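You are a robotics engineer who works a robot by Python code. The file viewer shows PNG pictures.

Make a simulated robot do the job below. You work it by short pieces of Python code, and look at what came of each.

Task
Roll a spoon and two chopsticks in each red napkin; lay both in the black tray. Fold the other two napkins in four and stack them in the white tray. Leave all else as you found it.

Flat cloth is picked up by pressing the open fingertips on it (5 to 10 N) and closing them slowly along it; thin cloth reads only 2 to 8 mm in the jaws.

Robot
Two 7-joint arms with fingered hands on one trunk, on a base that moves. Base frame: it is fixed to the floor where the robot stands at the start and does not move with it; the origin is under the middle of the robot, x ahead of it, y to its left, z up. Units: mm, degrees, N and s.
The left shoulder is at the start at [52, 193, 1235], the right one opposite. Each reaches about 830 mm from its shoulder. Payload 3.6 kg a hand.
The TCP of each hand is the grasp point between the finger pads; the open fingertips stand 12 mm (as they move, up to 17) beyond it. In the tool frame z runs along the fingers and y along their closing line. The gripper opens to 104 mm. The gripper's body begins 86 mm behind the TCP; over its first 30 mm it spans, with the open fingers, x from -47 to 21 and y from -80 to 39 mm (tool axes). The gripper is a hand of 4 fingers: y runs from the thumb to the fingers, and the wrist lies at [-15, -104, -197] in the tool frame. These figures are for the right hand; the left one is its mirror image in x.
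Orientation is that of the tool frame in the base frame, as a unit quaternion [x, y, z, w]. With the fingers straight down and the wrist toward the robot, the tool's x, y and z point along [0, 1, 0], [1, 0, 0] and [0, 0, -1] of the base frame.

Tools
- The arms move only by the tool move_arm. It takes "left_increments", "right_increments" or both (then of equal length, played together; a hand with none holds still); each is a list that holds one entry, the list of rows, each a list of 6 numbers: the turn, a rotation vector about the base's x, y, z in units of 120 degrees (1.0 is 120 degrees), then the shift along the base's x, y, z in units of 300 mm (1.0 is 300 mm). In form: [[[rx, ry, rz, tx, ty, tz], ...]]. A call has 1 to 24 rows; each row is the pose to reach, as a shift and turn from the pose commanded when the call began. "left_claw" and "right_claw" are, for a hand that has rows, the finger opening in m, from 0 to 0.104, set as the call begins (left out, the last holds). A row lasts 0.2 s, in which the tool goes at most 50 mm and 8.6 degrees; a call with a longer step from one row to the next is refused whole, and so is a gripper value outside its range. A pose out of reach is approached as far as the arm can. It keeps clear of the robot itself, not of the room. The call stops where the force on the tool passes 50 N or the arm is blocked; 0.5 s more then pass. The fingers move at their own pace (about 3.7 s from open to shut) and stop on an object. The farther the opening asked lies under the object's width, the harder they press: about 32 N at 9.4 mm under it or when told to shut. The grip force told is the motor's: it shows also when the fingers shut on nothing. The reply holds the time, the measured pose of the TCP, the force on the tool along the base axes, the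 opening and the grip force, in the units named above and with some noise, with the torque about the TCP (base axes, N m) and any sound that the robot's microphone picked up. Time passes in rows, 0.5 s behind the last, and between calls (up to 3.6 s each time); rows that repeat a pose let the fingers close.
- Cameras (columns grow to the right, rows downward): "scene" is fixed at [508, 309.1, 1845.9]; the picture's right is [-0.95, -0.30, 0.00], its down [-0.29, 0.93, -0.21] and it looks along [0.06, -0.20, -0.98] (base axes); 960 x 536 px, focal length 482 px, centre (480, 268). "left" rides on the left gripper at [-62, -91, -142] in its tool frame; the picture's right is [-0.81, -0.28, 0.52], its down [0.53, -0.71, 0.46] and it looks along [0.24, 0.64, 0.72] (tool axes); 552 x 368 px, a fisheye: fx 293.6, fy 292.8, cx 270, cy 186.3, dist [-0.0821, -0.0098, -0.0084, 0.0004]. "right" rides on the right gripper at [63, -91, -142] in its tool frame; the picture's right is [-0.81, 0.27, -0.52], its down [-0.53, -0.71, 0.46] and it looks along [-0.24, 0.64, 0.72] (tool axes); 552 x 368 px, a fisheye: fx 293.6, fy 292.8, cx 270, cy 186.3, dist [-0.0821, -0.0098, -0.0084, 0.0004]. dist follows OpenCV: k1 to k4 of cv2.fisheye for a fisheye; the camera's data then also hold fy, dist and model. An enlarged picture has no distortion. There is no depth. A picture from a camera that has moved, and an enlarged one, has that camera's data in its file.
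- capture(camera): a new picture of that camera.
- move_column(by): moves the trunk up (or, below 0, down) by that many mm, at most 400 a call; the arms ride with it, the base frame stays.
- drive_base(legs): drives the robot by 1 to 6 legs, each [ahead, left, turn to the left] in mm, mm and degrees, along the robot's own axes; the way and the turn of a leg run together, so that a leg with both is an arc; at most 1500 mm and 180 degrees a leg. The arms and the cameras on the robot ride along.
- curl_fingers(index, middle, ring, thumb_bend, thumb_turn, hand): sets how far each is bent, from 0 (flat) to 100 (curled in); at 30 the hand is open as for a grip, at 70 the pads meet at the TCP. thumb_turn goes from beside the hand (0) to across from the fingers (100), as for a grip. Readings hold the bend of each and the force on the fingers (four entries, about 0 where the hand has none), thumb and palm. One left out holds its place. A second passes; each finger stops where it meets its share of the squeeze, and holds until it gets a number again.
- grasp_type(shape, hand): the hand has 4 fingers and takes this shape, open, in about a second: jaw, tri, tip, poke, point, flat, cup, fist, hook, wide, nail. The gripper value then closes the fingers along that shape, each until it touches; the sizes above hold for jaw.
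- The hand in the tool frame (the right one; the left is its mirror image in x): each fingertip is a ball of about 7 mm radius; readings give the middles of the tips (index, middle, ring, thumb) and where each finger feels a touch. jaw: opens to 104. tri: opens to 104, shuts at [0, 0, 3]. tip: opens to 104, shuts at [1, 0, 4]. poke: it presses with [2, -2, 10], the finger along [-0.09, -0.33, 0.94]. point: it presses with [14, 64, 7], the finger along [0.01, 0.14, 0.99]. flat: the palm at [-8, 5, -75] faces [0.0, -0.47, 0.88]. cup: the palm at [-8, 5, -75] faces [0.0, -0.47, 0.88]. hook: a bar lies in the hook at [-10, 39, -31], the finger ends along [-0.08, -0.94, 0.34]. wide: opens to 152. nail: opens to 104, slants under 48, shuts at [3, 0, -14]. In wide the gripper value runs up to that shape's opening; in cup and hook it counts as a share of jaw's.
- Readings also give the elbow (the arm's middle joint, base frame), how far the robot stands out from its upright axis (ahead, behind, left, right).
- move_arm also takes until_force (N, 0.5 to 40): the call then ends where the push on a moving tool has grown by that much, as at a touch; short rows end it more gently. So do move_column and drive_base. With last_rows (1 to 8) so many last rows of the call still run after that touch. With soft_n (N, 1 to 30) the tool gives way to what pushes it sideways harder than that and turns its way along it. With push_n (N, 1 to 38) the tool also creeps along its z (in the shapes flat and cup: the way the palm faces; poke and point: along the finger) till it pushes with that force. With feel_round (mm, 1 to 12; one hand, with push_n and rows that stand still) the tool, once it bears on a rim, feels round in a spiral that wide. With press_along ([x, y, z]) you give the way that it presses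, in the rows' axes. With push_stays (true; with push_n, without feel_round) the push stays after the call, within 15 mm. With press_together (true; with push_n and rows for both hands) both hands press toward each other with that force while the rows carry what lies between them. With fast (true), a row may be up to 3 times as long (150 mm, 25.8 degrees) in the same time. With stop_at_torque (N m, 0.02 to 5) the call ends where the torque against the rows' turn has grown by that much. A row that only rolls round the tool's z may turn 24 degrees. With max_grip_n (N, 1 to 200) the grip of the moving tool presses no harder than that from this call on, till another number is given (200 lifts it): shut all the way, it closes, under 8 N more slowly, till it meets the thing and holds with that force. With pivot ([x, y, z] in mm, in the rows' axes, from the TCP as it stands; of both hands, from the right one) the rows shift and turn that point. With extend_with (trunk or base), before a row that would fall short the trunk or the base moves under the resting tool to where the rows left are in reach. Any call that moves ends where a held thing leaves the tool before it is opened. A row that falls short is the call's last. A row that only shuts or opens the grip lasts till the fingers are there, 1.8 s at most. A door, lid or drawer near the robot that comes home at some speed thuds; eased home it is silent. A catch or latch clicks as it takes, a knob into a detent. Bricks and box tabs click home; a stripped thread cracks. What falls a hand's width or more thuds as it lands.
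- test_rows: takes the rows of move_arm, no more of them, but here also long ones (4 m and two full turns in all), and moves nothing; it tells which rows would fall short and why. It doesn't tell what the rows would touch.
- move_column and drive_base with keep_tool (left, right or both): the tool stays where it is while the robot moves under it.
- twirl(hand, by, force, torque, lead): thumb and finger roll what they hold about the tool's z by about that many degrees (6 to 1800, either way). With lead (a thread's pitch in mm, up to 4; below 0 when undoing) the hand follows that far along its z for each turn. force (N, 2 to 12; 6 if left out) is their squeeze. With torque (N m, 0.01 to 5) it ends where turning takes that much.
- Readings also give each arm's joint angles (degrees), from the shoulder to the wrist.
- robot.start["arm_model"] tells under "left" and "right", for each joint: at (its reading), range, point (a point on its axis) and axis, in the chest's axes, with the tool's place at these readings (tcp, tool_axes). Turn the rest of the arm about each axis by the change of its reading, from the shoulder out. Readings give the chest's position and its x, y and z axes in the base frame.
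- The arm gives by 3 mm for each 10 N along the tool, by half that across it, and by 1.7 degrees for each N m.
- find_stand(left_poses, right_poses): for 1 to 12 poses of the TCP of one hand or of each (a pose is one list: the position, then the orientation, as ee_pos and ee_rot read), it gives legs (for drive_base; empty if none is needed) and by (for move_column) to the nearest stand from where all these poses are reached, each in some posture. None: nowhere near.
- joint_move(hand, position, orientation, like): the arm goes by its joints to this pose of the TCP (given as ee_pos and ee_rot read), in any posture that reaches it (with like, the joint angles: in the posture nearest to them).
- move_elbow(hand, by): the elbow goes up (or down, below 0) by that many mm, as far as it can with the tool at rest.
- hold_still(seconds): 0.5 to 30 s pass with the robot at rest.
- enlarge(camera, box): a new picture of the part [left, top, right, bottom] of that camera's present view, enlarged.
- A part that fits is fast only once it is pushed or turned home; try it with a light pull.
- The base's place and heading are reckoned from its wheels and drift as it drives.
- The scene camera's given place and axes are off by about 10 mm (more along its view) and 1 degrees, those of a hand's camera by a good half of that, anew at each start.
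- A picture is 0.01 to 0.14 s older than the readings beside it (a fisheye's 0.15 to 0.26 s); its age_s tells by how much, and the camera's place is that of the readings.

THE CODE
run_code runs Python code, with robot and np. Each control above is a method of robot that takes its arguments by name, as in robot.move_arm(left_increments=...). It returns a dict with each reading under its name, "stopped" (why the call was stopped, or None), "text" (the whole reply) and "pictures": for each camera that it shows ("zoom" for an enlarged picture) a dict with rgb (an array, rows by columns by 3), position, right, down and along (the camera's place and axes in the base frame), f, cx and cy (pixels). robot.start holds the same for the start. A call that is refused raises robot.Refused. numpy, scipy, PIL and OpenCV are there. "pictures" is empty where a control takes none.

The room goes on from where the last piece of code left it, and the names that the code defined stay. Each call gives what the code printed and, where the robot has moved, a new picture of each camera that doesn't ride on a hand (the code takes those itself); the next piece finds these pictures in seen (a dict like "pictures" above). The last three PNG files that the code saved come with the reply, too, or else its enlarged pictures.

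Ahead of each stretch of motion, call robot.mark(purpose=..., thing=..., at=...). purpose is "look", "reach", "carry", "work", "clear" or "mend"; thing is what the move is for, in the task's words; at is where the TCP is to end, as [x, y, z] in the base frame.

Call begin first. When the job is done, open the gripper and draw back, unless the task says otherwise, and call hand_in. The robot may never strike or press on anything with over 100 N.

Request:
begin()

```text
The code runs in /workdir/runs/start0.
t: 0.0
left_ee_pos: [470.9, 303.7, 928.0]
left_ee_rot: [0.707, 0.707, 0.0, 0.0]
left_force: [0.0, 0.0, 0.0]
left_moment: [0.0, 0.0, 0.0]
left_opening: 103.7
left_grip_force: 0.1
left_shape: jaw
left_bend: [30.0, 30.0, 30.0, 30.0, 97.0]
left_finger forces: [0.0, 0.1, 0.1, 0.0, 0.1, 0.0]
left_fingertips: [[-6.1, 57.9, 2.4], [10.7, 59.0, 3.9], [28.1, 59.9, 0.5], [0.4, -59.5, 2.5]]
left_joint angles: [29.7, 35.8, 2.4, 118.8, 32.2, -86.6, 14.6]
left_elbow: [117.0, 376.0, 990.0]
right_ee_pos: [347.8, -73.5, 924.0]
right_ee_rot: [0.708, 0.707, 0.0, -0.001]
right_force: [0.0, 0.0, 0.0]
right_moment: [0.0, 0.0, 0.0]
right_opening: 103.7
right_grip_force: 0.0
right_shape: jaw
right_bend: [30.0, 30.0, 30.0, 30.0, 97.0]
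right_finger forces: [0.1, 0.0, 0.1, 0.0, 0.0, 0.1]
right_fingertips: [[6.2, 58.0, 3.1], [-11.4, 58.8, 4.0], [-28.1, 59.0, 0.0], [0.3, -59.0, 1.7]]
right_joint angles: [25.0, 13.1, -35.2, 143.2, -9.9, -108.4, 33.3]
right_elbow: [95.0, -247.0, 930.0]
trunk travel left (down, up): [-463.0, 73.0]
robot x, y, heading: [0.8, 1.1, 0.2]
stands out: [550.0, 260.0, 450.0, 320.0]
chest position: [33.6, -0.0, 1242.8]
chest axes: [[0.9306, 0.0, -0.3661], [0.0, 1.0, 0.0], [0.3661, 0.0, 0.9306]]
at 0 s; pictures: scene
```

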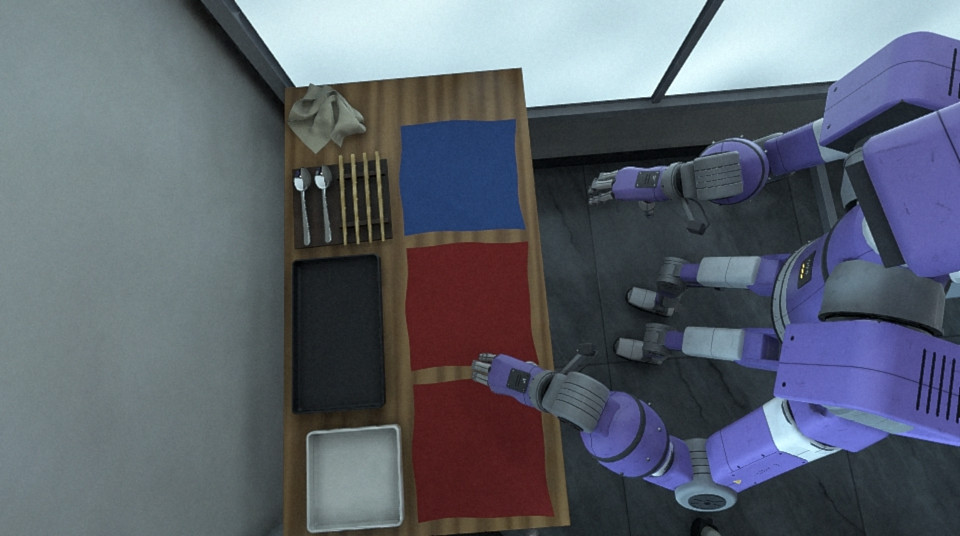

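```python
import json, pickle
from PIL import Image
print(robot.start.keys())
print(robot.start['arm_model'])
p=robot.start['pictures']['scene']
print({k:v for k,v in p.items() if k!='rgb'})
z=robot.enlarge(camera='scene',box=[270,60,560,260])
z2=robot.enlarge(camera='scene',box=[270,230,580,536])
print(z['text'])
print({k:v for k,v in z['pictures']['zoom'].items() if k!='rgb'}, z['pictures']['zoom']['rgb'].shape)
```

```text
dict_keys(['stopped', 'text', 't', 'left_ee_pos', 'left_ee_rot', 'left_force', 'left_moment', 'left_opening', 'left_grip_force', 'left_shape', 'left_bend', 'left_finger forces', 'left_fingertips', 'left_joint angles', 'left_elbow', 'right_ee_pos', 'right_ee_rot', 'right_force', 'right_moment', 'right_opening', 'right_grip_force', 'right_shape', 'right_bend', 'right_finger forces', 'right_fingertips', 'right_joint angles', 'right_elbow', 'trunk travel left (down, up)', 'robot x, y, heading', 'stands out', 'chest position', 'chest axes', 'pictures', 'arm_model'])
{'left': {'at': [29.71, 35.75, 2.39, 118.82, 32.21, -86.6, 14.62], 'range': [[-66.0, 170.0], [-23.0, 147.0], [-147.0, 147.0], [2.0, 144.0], [-164.0, 164.0], [-115.0, 115.0], [-172.0, 172.0]], 'point': [[20.0, 124.6, 0.0], [20.0, 192.6, 0.0], [57.6, 247.3, -66.0], [170.4, 375.9, -204.9], [244.0, 368.1, -142.6], [352.8, 318.7, 12.5], [399.7, 318.7, -16.2]], 'axis': [[0.0, -1.0, 0.0], [0.8686, 0.0, 0.4956], [-0.4022, -0.5843, 0.7049], [0.3256, -0.8108, -0.4864], [-0.5558, 0.252, -0.7922], [-0.1322, -0.9676, -0.215], [-0.8523, 0.0002, 0.5231]], 'slides': [False, False, False, False, False, False, False], 'tcp': [522.2, 303.7, -132.8], 'tool_axes': [[0.0002, 1.0, 0.0], [0.9307, -0.0002, 0.3658], [0.3658, -0.0001, -0.9307]]}, 'right': {'at': [25.03, 13.09, -35.23, 143.17, -9.91, -108.44, 33.26], 'range':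 [[-66.0, 170.0], [-23.0, 147.0], [-147.0, 147.0], [2.0, 144.0], [-164.0, 164.0], [-115.0, 115.0], [-172.0, 172.0]], 'point': [[20.0, -124.6, 0.0], [20.0, -192.6, 0.0], [58.6, -213.8, -82.6], [171.8, -246.9, -268.7], [211.1, -190.0, -201.2], [239.9, -88.5, -36.2], [286.7, -88.5, -65.0]], 'axis': [[0.0, -1.0, 0.0], [-0.9061, 0.0, -0.4231], [0.4121, -0.2264, -0.8826], [0.4445, -0.7956, 0.4116], [0.147, 0.5181, 0.8426], [0.2857, -0.8378, 0.4653], [0.8519, -0.0004, -0.5238]], 'slides': [False, False, False, False, False, False, False], 'tcp': [409.1, -73.5, -181.6], 'tool_axes': [[0.0018, 1.0, 0.0023], [0.931, -0.0025, 0.3651], [0.3651, 0.0014, -0.931]]}}
{'position': array([ 508. ,  309.1, 1845.9]), 'right': array([-0.9542, -0.299 ,  0.    ]), 'down': array([-0.2926,  0.9336, -0.207 ]), 'along': array([ 0.0619, -0.1975, -0.9783]), 'f': 481.8, 'cx': 480.0, 'cy': 268.0, 'age_s': 0.084}
2.68 times; it has an f, cx and cy of its own
{'position': array([ 508. ,  309.1, 1845.9]), 'right': array([-0.9542, -0.299 ,  0.    ]), 'down': array([-0.2926,  0.9336, -0.207 ]), 'along': array([ 0.0619, -0.1975, -0.9783]), 'f': 1291.2, 'cx': 654.2, 'cy': 557.4, 'age_s': 0.084} (536, 960, 3)
at 0 s; pictures: 002_zoom.png, 003_zoom.png
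```

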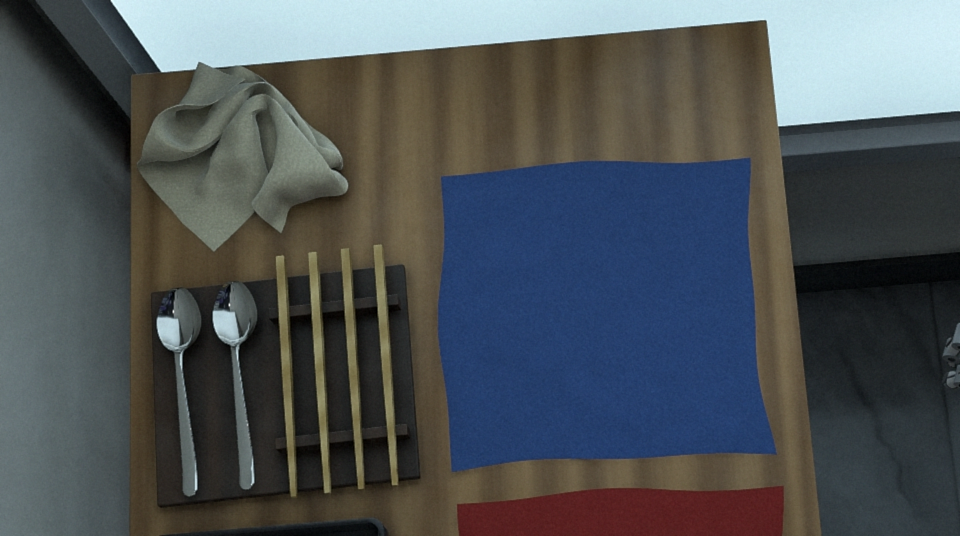

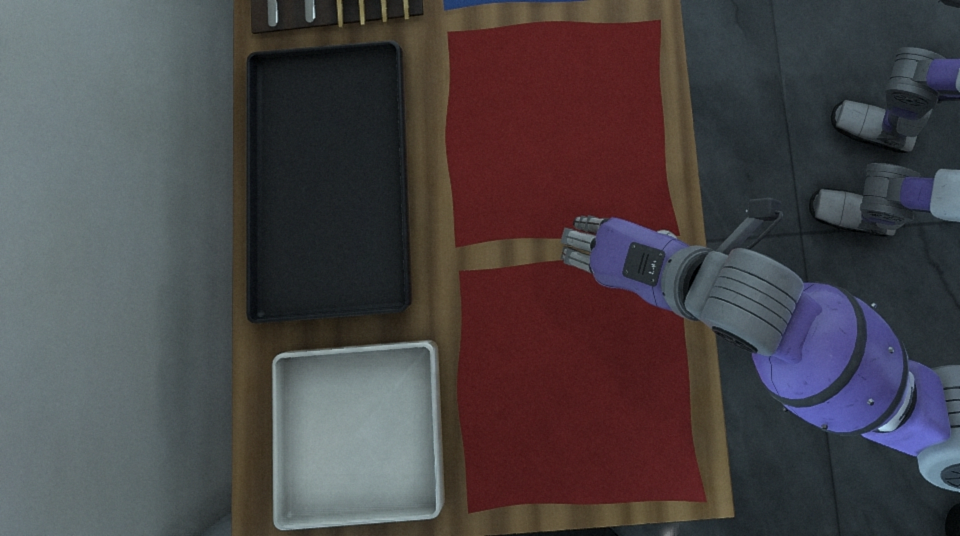

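```python
l=robot.capture(camera='left'); r=robot.capture(camera='right')
for n,c in (('left',l),('right',r)):
    p=c['pictures'][n]
    print({k:v for k,v in p.items() if k!='rgb'})
    Image.fromarray(p['rgb']).resize((1104,736),Image.LANCZOS).save(f'{n}0.png')
z=robot.enlarge(camera='scene',box=[275,70,435,160])
Image.fromarray(z['pictures']['zoom']['rgb']).save('z.png')
```

```text
{'position': array([ 381.6,  241.3, 1070.7]), 'right': array([-0.2742, -0.8109, -0.517 ]), 'down': array([-0.7127,  0.5324, -0.4568]), 'along': array([ 0.6456,  0.2432, -0.7239]), 'f': 293.6, 'cx': 270.0, 'cy': 186.3, 'fy': 292.8, 'dist': array([-0.0821, -0.0098, -0.0084,  0.0004]), 'model': 'fisheye', 'age_s': 0.192}
{'position': array([ 258.7,  -10.3, 1066. ]), 'right': array([ 0.2729, -0.8113,  0.517 ]), 'down': array([-0.7143, -0.5308, -0.4561]), 'along': array([ 0.6445, -0.2448, -0.7244]), 'f': 293.6, 'cx': 270.0, 'cy': 186.3, 'fy': 292.8, 'dist': array([-0.0821, -0.0098, -0.0084,  0.0004]), 'model': 'fisheye', 'age_s': 0.172}
at 0 s; pictures: left0.png, right0.png, z.png
```

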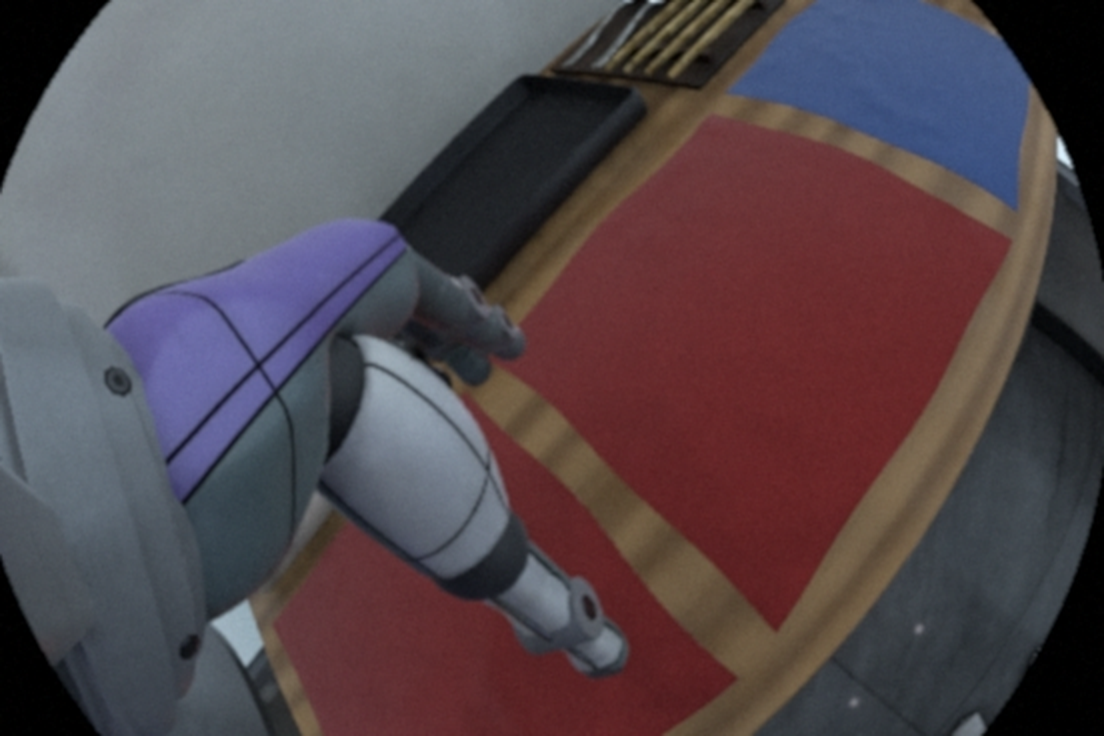

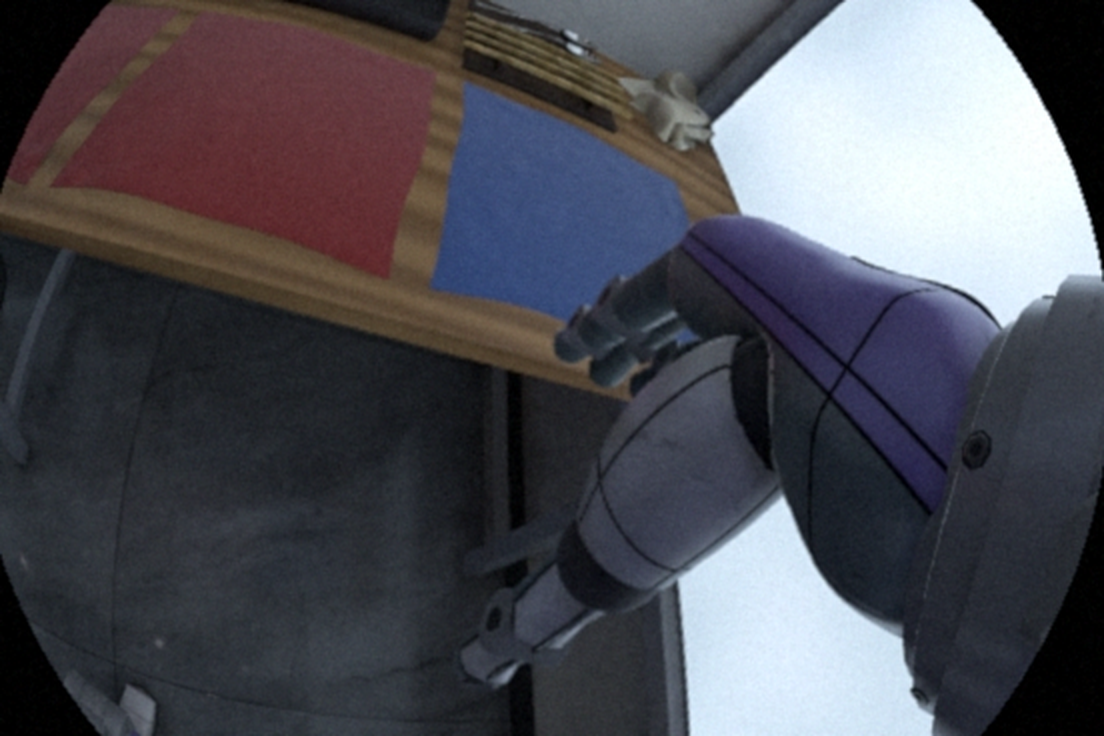

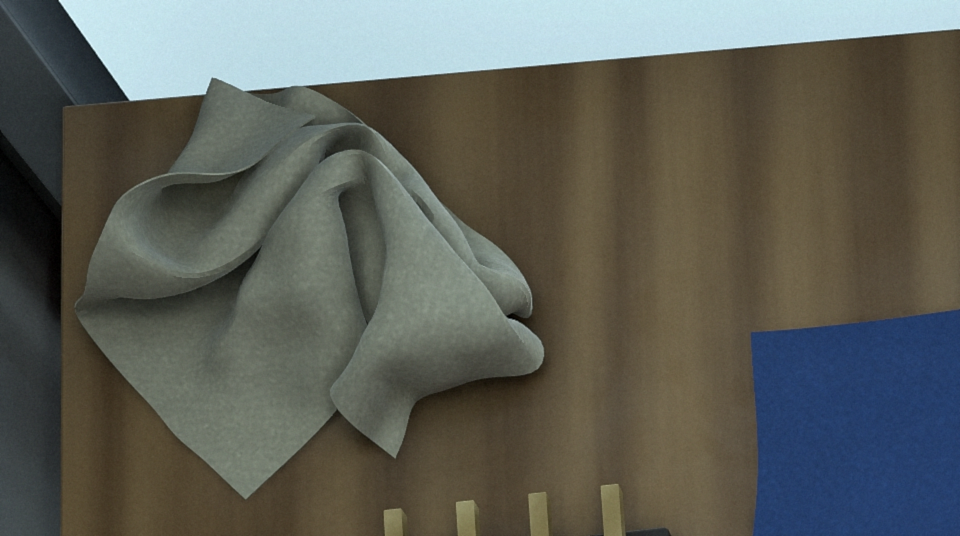

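```python
import cv2
from scipy.spatial.transform import Rotation as R
np.set_printoptions(precision=1,suppress=True,linewidth=160)
def ray(p,u,v):
    if p.get('model')=='fisheye':
        K=np.array([[p['f'],0,p['cx']],[0,p['fy'],p['cy']],[0,0,1.]])
        q=cv2.fisheye.undistortPoints(np.array([[[u,v]]],float),K,np.array(p['dist'],float))[0,0]
        x,y=q
    else:
        x=(u-p['cx'])/p['f']; y=(v-p['cy'])/p['f']
    d=x*np.array(p['right'])+y*np.array(p['down'])+np.array(p['along'])
    return np.array(p['position'],float),d/np.linalg.norm(d)
def onz(p,u,v,z):
    o,d=ray(p,u,v); return o+d*(z-o[2])/d[2]
def proj(p,P):
    P=np.atleast_2d(np.array(P,float))-np.array(p['position'])
    c=np.stack([P@np.array(p['right']),P@np.array(p['down']),P@np.array(p['along'])],1)
    if p.get('model')=='fisheye':
        r=np.hypot(c[:,0],c[:,1]); th=np.arctan2(r,c[:,2]); k=p['dist']
        td=th*(1+k[0]*th**2+k[1]*th**4+k[2]*th**6+k[3]*th**8)
        s=td/np.maximum(r,1e-9)
        return np.stack([p['cx']+p['f']*c[:,0]*s,p['cy']+p['fy']*c[:,1]*s],1)
    return np.stack([p['cx']+p['f']*c[:,0]/c[:,2],p['cy']+p['f']*c[:,1]/c[:,2]],1)
def tri(rays):
    A=np.zeros((3,3));b=np.zeros(3)
    for o,d in rays:
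        M=np.eye(3)-np.outer(d,d);A+=M;b+=M@o
    X=np.linalg.solve(A,b)
    return X,[round(float(np.linalg.norm(np.cross(X-o,d))),1) for o,d in rays]
S0=robot.start['pictures']['scene'];L0=l['pictures']['left'];R0=r['pictures']['right']
pts={'red1 near right':((527.5,241.5),(1011,240),(389,277)),
'red1 far right':((407,249),(712,114),(434,71)),
'blue near left':((525,228.5),(1017,210),(432,287)),
'blue far left':((405,235.5),(727,93),(465,82)),
'red1 near left':((538,362),(778,631),(51,187))}
for k,(a,b,c) in pts.items():
    rs=[ray(S0,*a),ray(L0,b[0]/2-.25,b[1]/2-.25),ray(R0,c[0]/2-.25,c[1]/2-.25)]
    print(k,tri(rs),tri(rs[1:]))
```

```text
red1 near right (array([501.4,  13.7, 791.8]), [13.3, 14.5, 1.8]) (array([517.6,  12.8, 775.1]), [1.7, 1.7])
red1 far right (array([748.6, 110.5, 797. ]), [7.5, 11.9, 5.3]) (array([779.6, 112.7, 778.9]), [1.7, 1.7])
blue near left (array([514.8, -13.5, 791.2]), [13.3, 14.1, 1.0]) (array([530.9, -15.2, 775.3]), [1.6, 1.6])
blue far left (array([764.8,  81.9, 795.3]), [8.4, 13.8, 6.5]) (array([803. ,  81.9, 773.8]), [1.5, 1.5])
red1 near left (array([403.9, 261.9, 796.2]), [10.9, 13.0, 4.7]) (array([414.1, 274. , 776.6]), [1.6, 1.6])
at 0 s; pictures: none, as the robot has not moved
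```

```python
from PIL import ImageDraw
def tips(st,h):
    Rm=R.from_quat(st[h+'_ee_rot']); return Rm.apply(np.array(st[h+'_fingertips']))+np.array(st[h+'_ee_pos'])
def zoom(box,name=None,cam='scene',marks=None):
    z=robot.enlarge(camera=cam,box=[int(b) for b in box])['pictures']['zoom']
    if name:
        im=Image.fromarray(z['rgb'])
        if marks is not None:
            d=ImageDraw.Draw(im)
            for (u,v) in proj(z,marks): d.ellipse([u-3,v-3,u+3,v+3],outline=(0,255,0))
        im.save(name)
    return z
st=robot.start
zl=zoom([440,325,600,415],'a.png',marks=tips(st,'left'))
zr=zoom([570,150,730,240],'b.png',marks=tips(st,'right'))
print(proj(zl,tips(st,'left')),proj(zr,tips(st,'right')))
zc=zoom([250,145,440,255],'c.png')
```

```text
[[189.7 211.8]
 [170.3 262.8]
 [150.3 316.3]
 [542.  346.6]] [[ 87.1 319.2]
 [ 97.6 272.6]
 [112.1 223.9]
 [429.  401. ]]
at 0 s; pictures: a.png, b.png, c.png
```

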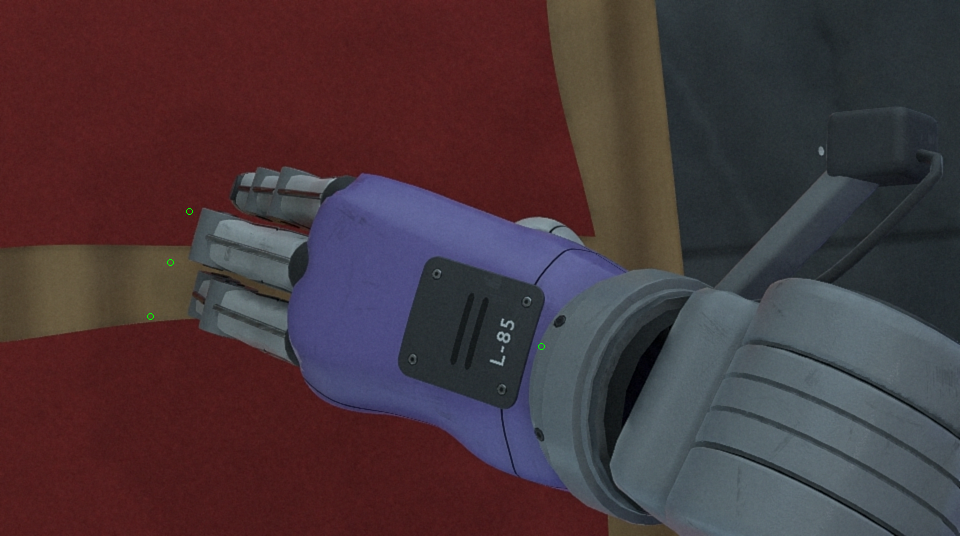

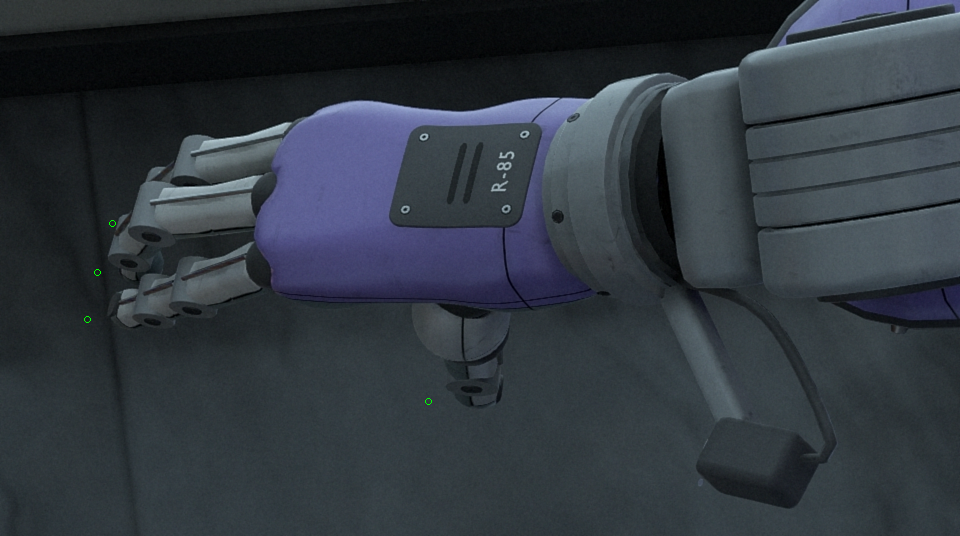

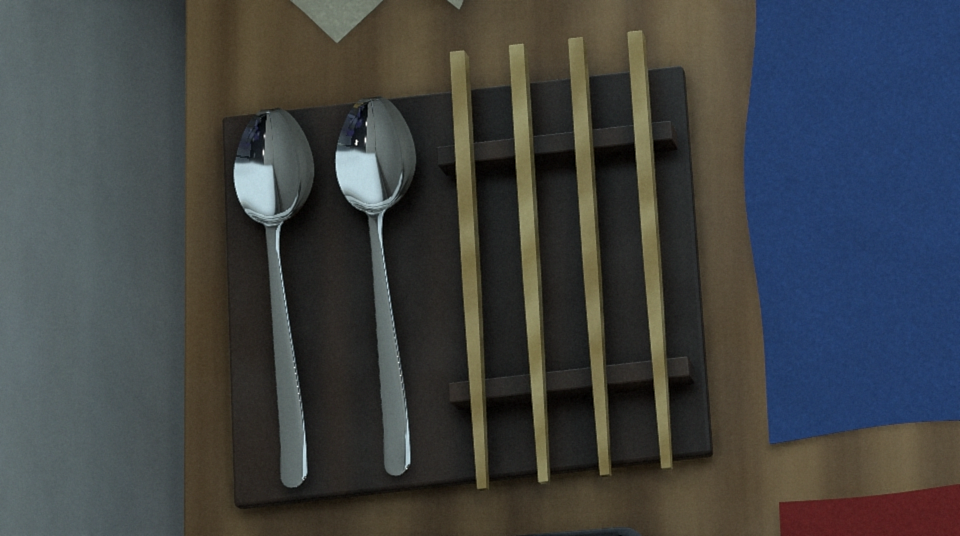

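```python
from scipy.optimize import least_squares
def adj(p,x):
    q=dict(p); Rr=R.from_rotvec(np.radians(x[3:6]))
    q['position']=np.array(p['position'],float)+x[:3]
    for k in('right','down','along'): q[k]=Rr.apply(np.array(p[k],float))
    return q
pts['red2 near right']=(None,(738,680),(29,184))
pts['red2 far left']=((419,521.5),(274,624),None)
pts['red1 far left']=((411.5,371),None,(200,12))
pts['blue far right']=((401,126),None,(678,181))
keys=list(pts)
def res(x):
    S=adj(S0,x[:6]);L=adj(L0,x[6:12]);Rr=adj(R0,x[12:18]);z=x[18]
    out=list(x[:6]/[10,10,15,1,1,1])+list(x[6:12]/[5,5,5,.5,.5,.5])+list(x[12:18]/[5,5,5,.5,.5,.5])
    for i,k in enumerate(keys):
        P=[x[19+2*i],x[20+2*i],z]; a,b,c=pts[k]
        if a: out+=list((proj(S,P)[0]-a)/0.7)
        if b: out+=list((proj(L,P)[0]-(np.array(b)/2-.25))/1.)
        if c: out+=list((proj(Rr,P)[0]-(np.array(c)/2-.25))/1.)
    Z=adj(zr,x[:6]); t=tips(st,'right')
    out+=list((proj(Z,t[3])[0]-[478,388])/6)+list((proj(Z,t[0])[0]-[130,307])/6)
    out+=list((proj(adj(zl,x[:6]),tips(st,'left')[0])[0]-[250,194])/6)
    t=tips(st,'left'); out+=list((proj(L,t[0])[0]-np.array([508,342])/2)/2)+list((proj(L,t[3])[0]-np.array([598,648])/2)/2)
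    t=tips(st,'right'); out+=list((proj(Rr,t[0])[0]-np.array([572,345])/2)/2)+list((proj(Rr,t[3])[0]-np.array([486,660])/2)/2)
    return np.array(out)
x0=np.zeros(19+2*len(keys));x0[18]=775
for i,k in enumerate(keys):
    a,b,c=pts[k]
    x0[19+2*i:21+2*i]=(onz(S0,*a,775) if a else onz(L0,b[0]/2,b[1]/2,775))[:2]
sol=least_squares(res,x0);X=sol.x
print(np.round(X[:19],2).tolist());print(sol.fun)
SC=X[:6].copy();ZT=X[18]
S=adj(S0,SC)
cs=[onz(S,*q,ZT) for q in [(521.5,68),(570,525.5),(285.5,87.5),(284,500)]]
print(cs)
e=cs[1]-cs[0];print(np.degrees(np.arctan2(-e[0],e[1])),np.linalg.norm(e));e=cs[3]-cs[2];print(np.degrees(np.arctan2(-e[0],e[1])))
```

```text
[2.72, 0.85, 16.61, 0.74, -0.86, -0.24, -4.48, -0.36, 2.73, -0.05, 0.43, -0.22, -1.18, -1.08, 0.02, 0.39, -0.03, 0.16, 782.87]
[ 0.3  0.1  1.1  0.7 -0.9 -0.2 -0.9 -0.1  0.5 -0.1  0.9 -0.4 -0.2 -0.2  0.   0.8 -0.1  0.3 -0.4 -0.   0.6  0.2  0.1 -0.3 -0.   0.  -0.2  0.4  0.3  0.4 -0.
  0.4  0.3  0.   0.4 -0.2 -0.3 -0.1  0.6 -0.  -0.4 -0.4  0.5  1.3  0.4 -0.7  0.3 -0.2 -0.2 -0.6 -0.9  0.3 -0.3 -0.4 -0.4  0.6  0.2  0.2  0.4 -0.3  0.  -0.3
 -0.7  0.2 -0.7 -0.7  0.6 -0.1  0.3 -0.7 -0.4  0.2 -0.6  0.3  0.2  0.6 -0.3 -0.1]
[array([ 645.3, -410.6,  782.9]), array([257.6, 568.3, 782.9]), array([1194.3, -191.9,  782.9]), array([840.9, 700.2, 782.9])]
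21.60617208587894 1052.8841851590587
21.60626772700681
at 0 s; pictures: none, as the robot has not moved
```

```python
TH=21.6;O=np.array([645.3,-410.6,0.])
def RT(): return R.from_euler('z',TH,degrees=True)
def T2B(p): return RT().apply(np.array(p,float))+O
def B2T(p): return RT().inv().apply(np.array(p,float)-O)
def rect(p,u0,u1,v0,v1,z,s):
    us=np.arange(u1,u0,-1/s);vs=np.arange(v1,v0,-1/s)
    U,V=np.meshgrid(us,vs,indexing='ij')
    P=T2B(np.stack([U.ravel(),V.ravel(),np.full(U.size,z)],1))
    q=proj(p,P).astype(np.float32)
    return cv2.remap(p['rgb'],q[:,0].reshape(U.shape),q[:,1].reshape(U.shape),cv2.INTER_CUBIC)
def grid(img,u0,u1,v0,v1,s,step=50,gam=0.7):
    im=Image.fromarray((255*(img/255.)**gam).astype(np.uint8));d=ImageDraw.Draw(im)
    for u in range(int(np.ceil(u0/step))*step,int(u1)+1,step):
        d.text((2,(u1-u)*s-5),str(u),fill=(255,255,0))
        for v in range(int(np.ceil(v0/step))*step,int(v1)+1,step):
            x,y=(v1-v)*s,(u1-u)*s
            d.line([x-3,y,x+3,y],fill=(0,255,0));d.line([x,y-3,x,y+3],fill=(0,255,0))
    for v in range(int(np.ceil(v0/step))*step,int(v1)+1,step):
        d.text(((v1-v)*s-8,2),str(v),fill=(255,255,0))
    return im
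def top(u0,u1,v0,v1,name='top.png',z=None,s=None,step=50,gam=0.7):
    z=ZT if z is None else z
    s=s or min(1300/(v1-v0),900/(u1-u0))
    S=adj(S0,SC)
    c=proj(S,T2B([[u,v,z] for u in(u0,u1) for v in(v0,v1)]))
    a=np.clip(c.min(0)-3,[0,0],[960,536]);b=np.clip(c.max(0)+3,[0,0],[960,536])
    # tiles, for sharpness
    n=int(np.clip(np.ceil((b[1]-a[1])*s*2.3/536),1,4));m=int(np.clip(np.ceil((b[0]-a[0])*s*2.3/960),1,3))
    out=None
    for i in range(n):
        for j in range(m):
            box=[a[0]+(b[0]-a[0])*j/m-2,a[1]+(b[1]-a[1])*i/n-2,a[0]+(b[0]-a[0])*(j+1)/m+2,a[1]+(b[1]-a[1])*(i+1)/n+2]
            box=np.clip(box,0,[960,536,960,536])
            Z=adj(zoom(box),SC);im=rect(Z,u0,u1,v0,v1,z,s)
            W=dict(Z);W['rgb']=np.full(Z['rgb'].shape,255,np.uint8);w=rect(W,u0,u1,v0,v1,z,s)[...,0]
            w=cv2.erode((w==255).astype(np.uint8),np.ones((3,3)))>0
            if out is None: out=im
            else: out[w]=im[w]
    if name: grid(out,u0,u1,v0,v1,s,step,gam).save(name)
    return out,s
_=top(-100,650,-50,1100)
print(B2T([0,0,0]))
```

```text
[-448.8  619.3    0. ]
at 0 s; pictures: top.png
```

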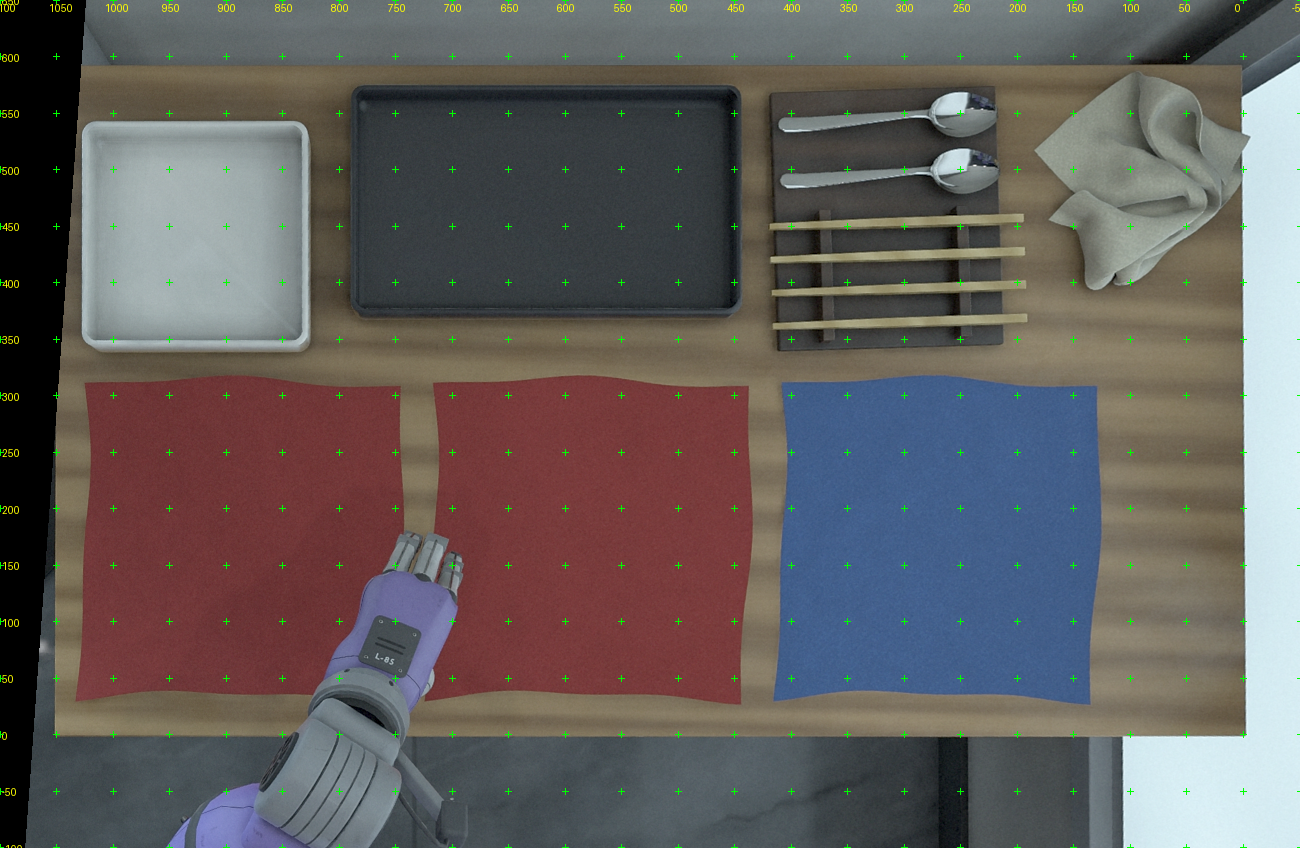

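```python
S=adj(S0,SC)
print('toes',onz(S,614,347,30),onz(S,626,296,30))
for z in (400,500,600,780,900): print(z,'knee',onz(S,697,268,z),'hip',onz(S,752,280,z),'pelvis',onz(S,773,300,z))
print('baseboard',B2T(onz(S,540,168,0)),B2T(onz(S,660,160,0)))
for z in (500,700,900): print('sill',z,B2T(onz(S,540,118,z)),B2T(onz(S,540,106,z)))
def Q(yaw=0,pitch=0,roll=0):
    # tool orientation in the base frame; yaw about z from the table's u; pitch about the hand's own left axis (+: wrist goes forward/up); roll about hand's forward axis
    return RT()*R.from_euler('z',yaw,degrees=True)*R.from_euler('y',pitch,degrees=True)*R.from_euler('x',roll,degrees=True)*R.from_quat([.70711,.70711,0,0])
def pose(p,*a): return list(T2B(p))+list(Q(*a).as_quat())
def show_stand(o):
    print(o['text'])
o=robot.find_stand(right_poses=[pose([545,330,795]),pose([360,310,800]),pose([90,560,790]),pose([90,560,900])]);show_stand(o)
o=robot.find_stand(right_poses=[pose([545,330,795]),pose([360,310,800]),pose([90,860,790]),pose([90,560,790])]);show_stand(o)
o=robot.find_stand(right_poses=[pose([545,330,795]),pose([360,310,800]),pose([50,490,790]),pose([300,490,790])],left_poses=[pose([50,670,790]),pose([300,670,790]),pose([520,620,790])]);show_stand(o)
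z=zoom([560,120,960,536],'a.png')
```

```text
toes [ 84.2 105.5  30. ] [ 87.2 -94.7  30. ]
400 knee [ -14.1 -160.9  400. ] hip [-181.2 -172.7  400. ] pelvis [-252.9 -130.4  400. ]
500 knee [  21.7 -128.7  500. ] hip [-133.9 -139.7  500. ] pelvis [-200.7 -100.3  500. ]
600 knee [ 57.6 -96.5 600. ] hip [ -86.6 -106.7  600. ] pelvis [-148.5  -70.2  600. ]
780 knee [122.2 -38.6 780. ] hip [ -1.4 -47.3 780. ] pelvis [-54.5 -16.  780. ]
900 knee [165.3   0.1 900. ] hip [ 55.3  -7.7 900. ] pelvis [  8.2  20.1 900. ]
baseboard [-133.9  -59.    -0. ] [-627.1  -51.9    0. ]
sill 500 [-77.1 -12.9 500. ] [-81.2 -53.1 500. ]
sill 700 [-45.2  94.6 700. ] [-48.7  60.3 700. ]
sill 900 [-13.3 202.1 900. ] [-16.2 173.7 900. ]
legs: [[300.0, -150.0, 0.0], [0.0, 0.0, 60.0]]
by: -200.0
legs: [[300.0, 150.0, 0.0], [0.0, 0.0, 30.0]]
by: 0.0
legs: None
by: None
at 0 s; pictures: scene, a.png
```

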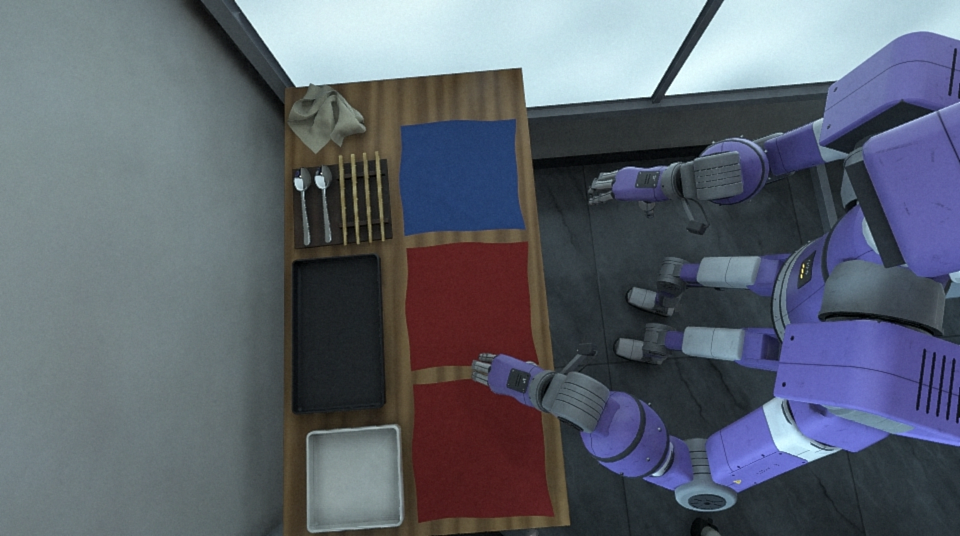

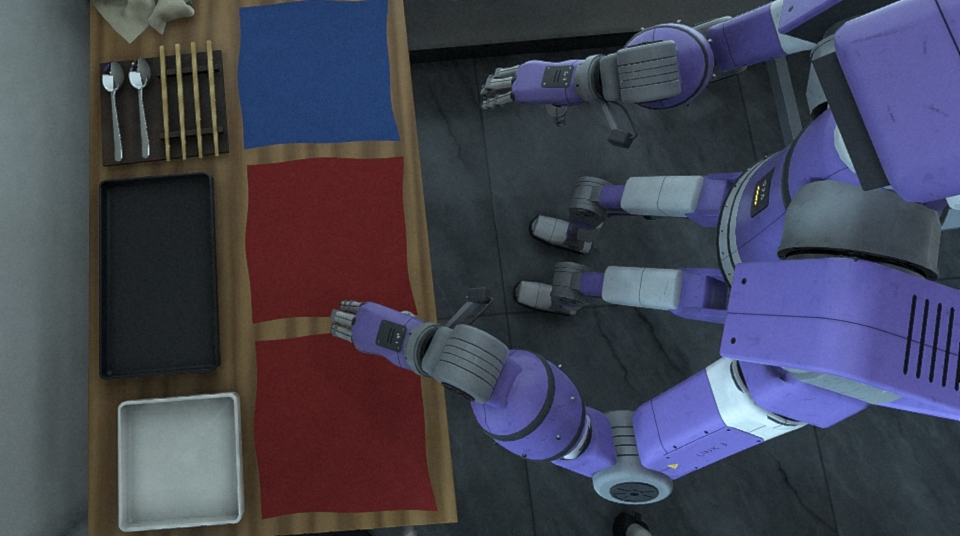

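```python
AM=robot.start['arm_model']
def rod(a,t):
    K=np.array([[0,-a[2],a[1]],[a[2],0,-a[0]],[-a[1],a[0],0]]);return np.eye(3)+np.sin(t)*K+(1-np.cos(t))*K@K
def fk(h,q):
    m=AM[h];Rm=np.eye(3);t=np.zeros(3);ps=[];ax=[]
    for i in range(7):
        a=np.array(m['axis'][i]);a=a/np.linalg.norm(a);p=np.array(m['point'][i])
        ps.append(Rm@p+t);ax.append(Rm@a)
        Ri=rod(a,np.radians(q[i]-m['at'][i]));t=Rm@(p-Ri@p)+t;Rm=Rm@Ri
    return Rm@np.array(m['tcp'])+t,Rm@np.array(m['tool_axes']).T,np.array(ps),np.array(ax)
def ik(h,P,Rt,chp,cha,q0=None,mar=4,it=120):
    C=np.array(cha).T;p=C.T@(np.array(P)-chp);Rg=C.T@Rt.as_matrix()
    rg=np.array(AM[h]['range']);q=np.array(q0 if q0 is not None else AM['left']['at'] if h=='left' else [29.7,35.8,2.4,118.8,32.2,-86.6,14.6],float)
    for k in range(it):
        x,Rm,ps,ax=fk(h,q)
        e=np.r_[(p-x)/200,R.from_matrix(Rg@Rm.T).as_rotvec()]
        if np.linalg.norm(e)<2e-3:break
        J=np.r_[np.cross(ax,x-ps).T/200,ax.T]
        free=np.ones(7)
        for _ in range(3):
            Jf=J*free;dq=np.degrees(Jf.T@np.linalg.solve(Jf@Jf.T+.003*np.eye(6),e))
            bad=((q<=rg[:,0]+mar+1e-6)&(dq<0))|((q>=rg[:,1]-mar-1e-6)&(dq>0))
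            if not bad.any():break
            free[bad]=0
        dq*=min(1,15/max(1e-9,np.abs(dq).max()));q=np.clip(q+dq,rg[:,0]+mar,rg[:,1]-mar)
    return q,np.linalg.norm(e[:3])*200,np.degrees(np.linalg.norm(e[3:])),C@ps[3]+chp
def Q0(yaw=0,pitch=0,roll=0): return RT().inv()*Q(yaw,pitch,roll)
chp=np.array(st['chest position']);cha=st['chest axes']
print(fk('left',st['left_joint angles'])[2])
for pitch in (0,-20,25):
  print('pitch',pitch)
  for x in range(750,150,-50):
    s=''
    for y in range(500,-301,-100):
        q,e,a,el=ik('left',[x,y,790],Q0(0,pitch),chp,cha)
        s+=(' ok(%4d)'%q[5] if e<2 and a<1 else ' %3d/%3d '%(e,a))
    print(x,s)
```

```text
[[  20.   124.6    0. ]
 [  20.   192.6    0. ]
 [  57.6  247.4  -66. ]
 [ 170.3  376.1 -204.8]
 [ 243.9  368.3 -142.5]
 [ 352.8  318.9   12.5]
 [ 399.7  319.   -16.2]]
pitch 0
750  136/  3   79/  4   55/  2   47/  1   43/  3   58/  4   92/  5  108/ 15  163/ 19 
700   90/  2   43/  0    6/  0  ok( -41) ok( -38)  19/  1   69/  3   79/ 12  137/ 16 
650   43/  1  ok( -44) ok( -51) ok( -54) ok( -56) ok( -53)  10/  2   53/  8  113/ 13 
600  ok( -45) ok( -52) ok( -57) ok( -61) ok( -63) ok( -63) ok( -58)  34/  4  109/  9 
550  ok( -52) ok( -56) ok( -61) ok( -65) ok( -68) ok( -70) ok( -67)  13/  1   95/  8 
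500  ok( -54) ok( -57) ok( -63) ok( -68) ok( -72) ok( -74) ok( -74) ok( -70)  94/  5 
450  ok( -54) ok( -57) ok( -63) ok( -69) ok( -74) ok( -77) ok( -78) ok( -77)  93/  4 
400  ok( -53) ok( -56) ok( -62) ok( -69) ok( -75) ok( -79) ok( -81) ok( -81)  88/  4 
350  ok( -52) ok( -54) ok( -60) ok( -67) ok( -74) ok( -80) ok( -83) ok( -83)  84/  4 
300  ok( -50) ok( -51) ok( -56) ok( -63) ok( -71) ok( -78) ok( -83) ok( -85)  66/  1 
250  ok( -49) ok( -47) ok( -50) ok( -57) ok( -66) ok( -76) ok( -83) ok( -86)  71/  3 
200  ok( -47) ok( -41) ok( -42)   6/  0  ok( -58) ok( -71) ok( -82) ok( -87)  80/  5 
pitch -20
750  110/  4   48/  2   16/  1    6/  0   10/  0   52/  2   65/  3  100/  9  157/ 13 
700   65/  1    3/  0  ok( -22) ok( -27) ok( -29) ok( -28)  23/  2   69/  7  131/ 12 
650   19/  0  ok( -25) ok( -30) ok( -34) ok( -37) ok( -39) ok( -38)  45/  4  112/  9 
600  ok( -31) ok( -29) ok( -34) ok( -38) ok( -42) ok( -45) ok( -46)  24/  2   85/ 10 
550  ok( -30) ok( -30) ok( -36) ok( -41) ok( -45) ok( -49) ok( -52)   3/  0   86/  5 
500  ok( -29) ok( -30) ok( -36) ok( -41) ok( -46) ok( -51) ok( -55) ok( -65) 101/  1 
450  ok( -26) ok( -28) ok( -35) ok( -40) ok( -46) ok( -51) ok( -57) ok( -66)  95/  3 
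400  ok( -24) ok( -25) ok( -32) ok( -38) ok( -43) ok( -50) ok( -58) ok( -67)  81/  3 
350  ok( -22) ok( -20) ok( -28) ok( -33) ok( -39) ok( -48) ok( -58) ok( -67)  59/  3 
300  ok( -24) ok( -13) ok( -22) ok( -27) ok( -32) ok( -43) ok( -57) ok( -67)  76/  5 
250  ok( -29) ok(  -2) ok( -14) ok( -19) ok( -22) ok( -35) ok( -55) ok( -69)  74/  7 
200  ok( -35) ok(  12) ok(  -5) ok(  -9) ok(  -9) ok( -23) ok( -54) ok( -70)  48/  6 
pitch 25
750  149/ 13  119/ 11  100/  9   92/  9   95/  9  109/ 10  134/ 12  177/ 19  175/ 30 
700  114/ 10   84/  8   64/  6   56/  5   59/  6   73/  7   99/ 10  101/ 21  149/ 27 
650   81/  7   49/  4   29/  2   20/  2   23/  2   38/  4   76/  7   75/ 17  128/ 23 
600   49/  4   16/  1  ok( -70) ok( -75) ok( -74)   2/  0   21/  5   53/ 12  111/ 19 
550   18/  1  ok( -74) ok( -81) ok( -84) ok( -85) ok( -82) ok( -62)  36/  8  100/ 15 
500  ok( -72) ok( -80) ok( -86) ok( -89) ok( -91) ok( -90) ok( -84)  21/  4   93/ 12 
450  ok( -77) ok( -83) ok( -88) ok( -93) ok( -95) ok( -95) ok( -91)   2/  0   88/  9 
400  ok( -78) ok( -84) ok( -90) ok( -95) ok( -99) ok( -99) ok( -97) ok( -87)  84/  7 
350  ok( -78) ok( -83) ok( -90) ok( -96) ok(-101) ok(-102) ok(-101) ok( -94)  79/  7 
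300  ok( -77) ok( -82) ok( -88) ok( -95) ok(-101) ok(-104) ok(-103) ok( -99)  75/  6 
250  ok( -76) ok( -80) ok( -86) ok( -93) ok(-101) ok(-105) ok(-105) ok(-101)  64/  5 
200  ok( -75) ok( -77) ok( -81) ok( -89) ok( -98) ok(-104) ok(-106) ok(-102)  51/  4
at 0 s; pictures: none, as the robot has not moved
```

```python
def inc(P0,R0_,P,Rt):
    return list((Rt*R0_.inv()).as_rotvec(degrees=True)/120)+list((np.array(P)-P0)/300)
def test_abs(st,**kw):
    a={}
    for h,ps in kw.items():
        a[h+'_increments']=[[inc(np.array(st[h+'_ee_pos']),R.from_quat(st[h+'_ee_rot']),P,Rt) for P,Rt in ps]]
    return robot.test_rows(**a)['text']
for x in (280,250,220,190):
  for yc in (0,-100,200):
    print(x,yc,test_abs(st,left=[([350,yc+95,900],Q0()),([x,yc+95,790],Q0())],right=[([350,yc-95,900],Q0()),([x,yc-95,790],Q0())]))
for x in (680,720):
  for y in (-250,-350):
    print(x,y,test_abs(st,right=[([500,y,900],Q0()),([x,y,800],Q0())]))
```

```text
280 0 every row is in reach
left fingertips at the last pose, as now bent (base frame): [[338.0, 89.0, 787.0], [339.0, 106.0, 786.0], [340.0, 123.0, 790.0], [221.0, 95.0, 788.0]]
right fingertips at the last pose, as now bent (base frame): [[338.0, -89.0, 787.0], [339.0, -106.0, 786.0], [339.0, -123.0, 790.0], [221.0, -95.0, 788.0]]
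280 -100 right hand would fall short: row 1, 2 (row 1: joint 4 at its end (1 is at the shoulder); short by 107.0 mm and 0.0 degrees; another posture of the arm reaches the last pose; with extend_with the robot looks for a place from which the rows are in reach)
left fingertips at the last pose, as now bent (base frame): [[338.0, -11.0, 787.0], [339.0, 6.0, 786.0], [340.0, 23.0, 790.0], [221.0, -5.0, 788.0]]
right fingertips at the last pose, as now bent (base frame): [[338.0, -189.0, 787.0], [339.0, -206.0, 786.0], [339.0, -223.0, 790.0], [221.0, -195.0, 788.0]]
280 200 every row is in reach
left fingertips at the last pose, as now bent (base frame): [[338.0, 289.0, 787.0], [339.0, 306.0, 786.0], [340.0, 323.0, 790.0], [221.0, 295.0, 788.0]]
right fingertips at the last pose, as now bent (base frame): [[338.0, 111.0, 787.0], [339.0, 94.0, 786.0], [339.0, 77.0, 790.0], [221.0, 105.0, 788.0]]
250 0 every row is in reach
left fingertips at the last pose, as now bent (base frame): [[308.0, 89.0, 787.0], [309.0, 106.0, 786.0], [310.0, 123.0, 790.0], [191.0, 95.0, 788.0]]
right fingertips at the last pose, as now bent (base frame): [[308.0, -89.0, 787.0], [309.0, -106.0, 786.0], [309.0, -123.0, 790.0], [191.0, -95.0, 788.0]]
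250 -100 right hand would fall short: row 1, 2 (row 1: joint 4 at its end (1 is at the shoulder); short by 107.0 mm and 0.0 degrees; another posture of the arm reaches the last pose; with extend_with the robot looks for a place from which the rows are in reach)
left fingertips at the last pose, as now bent (base frame): [[308.0, -11.0, 787.0], [309.0, 6.0, 786.0], [310.0, 23.0, 790.0], [191.0, -5.0, 788.0]]
right fingertips at the last pose, as now bent (base frame): [[308.0, -189.0, 787.0], [309.0, -206.0, 786.0], [309.0, -223.0, 790.0], [191.0, -195.0, 788.0]]
250 200 every row is in reach
left fingertips at the last pose, as now bent (base frame): [[308.0, 289.0, 787.0], [309.0, 306.0, 786.0], [310.0, 323.0, 790.0], [191.0, 295.0, 788.0]]
right fingertips at the last pose, as now bent (base frame): [[308.0, 111.0, 787.0], [309.0, 94.0, 786.0], [309.0, 77.0, 790.0], [191.0, 105.0, 788.0]]
220 0 every row is in reach
left fingertips at the last pose, as now bent (base frame): [[278.0, 89.0, 787.0], [279.0, 106.0, 786.0], [280.0, 123.0, 790.0], [161.0, 95.0, 788.0]]
right fingertips at the last pose, as now bent (base frame): [[278.0, -89.0, 787.0], [279.0, -106.0, 786.0], [279.0, -123.0, 790.0], [161.0, -95.0, 788.0]]
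220 -100 right hand would fall short: row 1, 2 (row 1: joint 4 at its end (1 is at the shoulder); short by 107.0 mm and 0.0 degrees; another posture of the arm reaches the last pose; with extend_with the robot looks for a place from which the rows are in reach)
left fingertips at the last pose, as now bent (base frame): [[278.0, -11.0, 787.0], [279.0, 6.0, 786.0], [280.0, 23.0, 790.0], [161.0, -5.0, 788.0]]
right fingertips at the last pose, as now bent (base frame): [[278.0, -189.0, 787.0], [279.0, -206.0, 786.0], [279.0, -223.0, 790.0], [161.0, -195.0, 788.0]]
220 200 every row is in reach
left fingertips at the last pose, as now bent (base frame): [[278.0, 289.0, 787.0], [279.0, 306.0, 786.0], [280.0, 323.0, 790.0], [161.0, 295.0, 788.0]]
right fingertips at the last pose, as now bent (base frame): [[278.0, 111.0, 787.0], [279.0, 94.0, 786.0], [279.0, 77.0, 790.0], [161.0, 105.0, 788.0]]
190 0 left hand would fall short: row 2 (row 2: joint 4 at its end (1 is at the shoulder); short by 146.0 mm and 0.0 degrees; another posture of the arm reaches the last pose; with extend_with the robot looks for a place from which the rows are in reach)
right hand would fall short: row 2 (row 2: joint 4 at its end (1 is at the shoulder); short by 146.0 mm and 0.0 degrees; another posture of the arm reaches the last pose; with extend_with the robot looks for a place from which the rows are in reach)
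left fingertips at the last pose, as now bent (base frame): [[248.0, 89.0, 787.0], [249.0, 106.0, 786.0], [250.0, 123.0, 790.0], [131.0, 95.0, 788.0]]
right fingertips at the last pose, as now bent (base frame): [[248.0, -89.0, 787.0], [249.0, -106.0, 786.0], [249.0, -123.0, 790.0], [131.0, -95.0, 788.0]]
190 -100 right hand would fall short: row 1, 2 (row 1: joint 4 at its end (1 is at the shoulder); short by 107.0 mm and 0.0 degrees; another posture of the arm reaches the last pose; with extend_with the robot looks for a place from which the rows are in reach)
left fingertips at the last pose, as now bent (base frame): [[248.0, -11.0, 787.0], [249.0, 6.0, 786.0], [250.0, 23.0, 790.0], [131.0, -5.0, 788.0]]
right fingertips at the last pose, as now bent (base frame): [[248.0, -189.0, 787.0], [249.0, -206.0, 786.0], [249.0, -223.0, 790.0], [131.0, -195.0, 788.0]]
190 200 every row is in reach
left fingertips at the last pose, as now bent (base frame): [[248.0, 289.0, 787.0], [249.0, 306.0, 786.0], [250.0, 323.0, 790.0], [131.0, 295.0, 788.0]]
right fingertips at the last pose, as now bent (base frame): [[248.0, 111.0, 787.0], [249.0, 94.0, 786.0], [249.0, 77.0, 790.0], [131.0, 105.0, 788.0]]
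680 -250 every row is in reach
right fingertips at the last pose, as now bent (base frame): [[738.0, -244.0, 797.0], [739.0, -261.0, 796.0], [739.0, -278.0, 800.0], [621.0, -250.0, 798.0]]
680 -350 every row is in reach
right fingertips at the last pose, as now bent (base frame): [[738.0, -344.0, 797.0], [739.0, -361.0, 796.0], [739.0, -378.0, 800.0], [621.0, -350.0, 798.0]]
720 -250 right hand would fall short: row 2 (row 2: the arm is stretched; short by 13.0 mm and 0.0 degrees; the last pose is in reach with the trunk moved by -100.0 mm; with extend_with the robot looks for a place from which the rows are in reach)
right fingertips at the last pose, as now bent (base frame): [[778.0, -244.0, 797.0], [779.0, -261.0, 796.0], [779.0, -278.0, 800.0], [661.0, -250.0, 798.0]]
720 -350 right hand would fall short: row 2 (row 2: the arm is stretched; short by 34.0 mm and 0.0 degrees; the last pose is in reach with the trunk moved by -50.0 mm; with extend_with the robot looks for a place from which the rows are in reach)
right fingertips at the last pose, as now bent (base frame): [[778.0, -344.0, 797.0], [779.0, -361.0, 796.0], [779.0, -378.0, 800.0], [661.0, -350.0, 798.0]]
at 0 s; pictures: scene
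```

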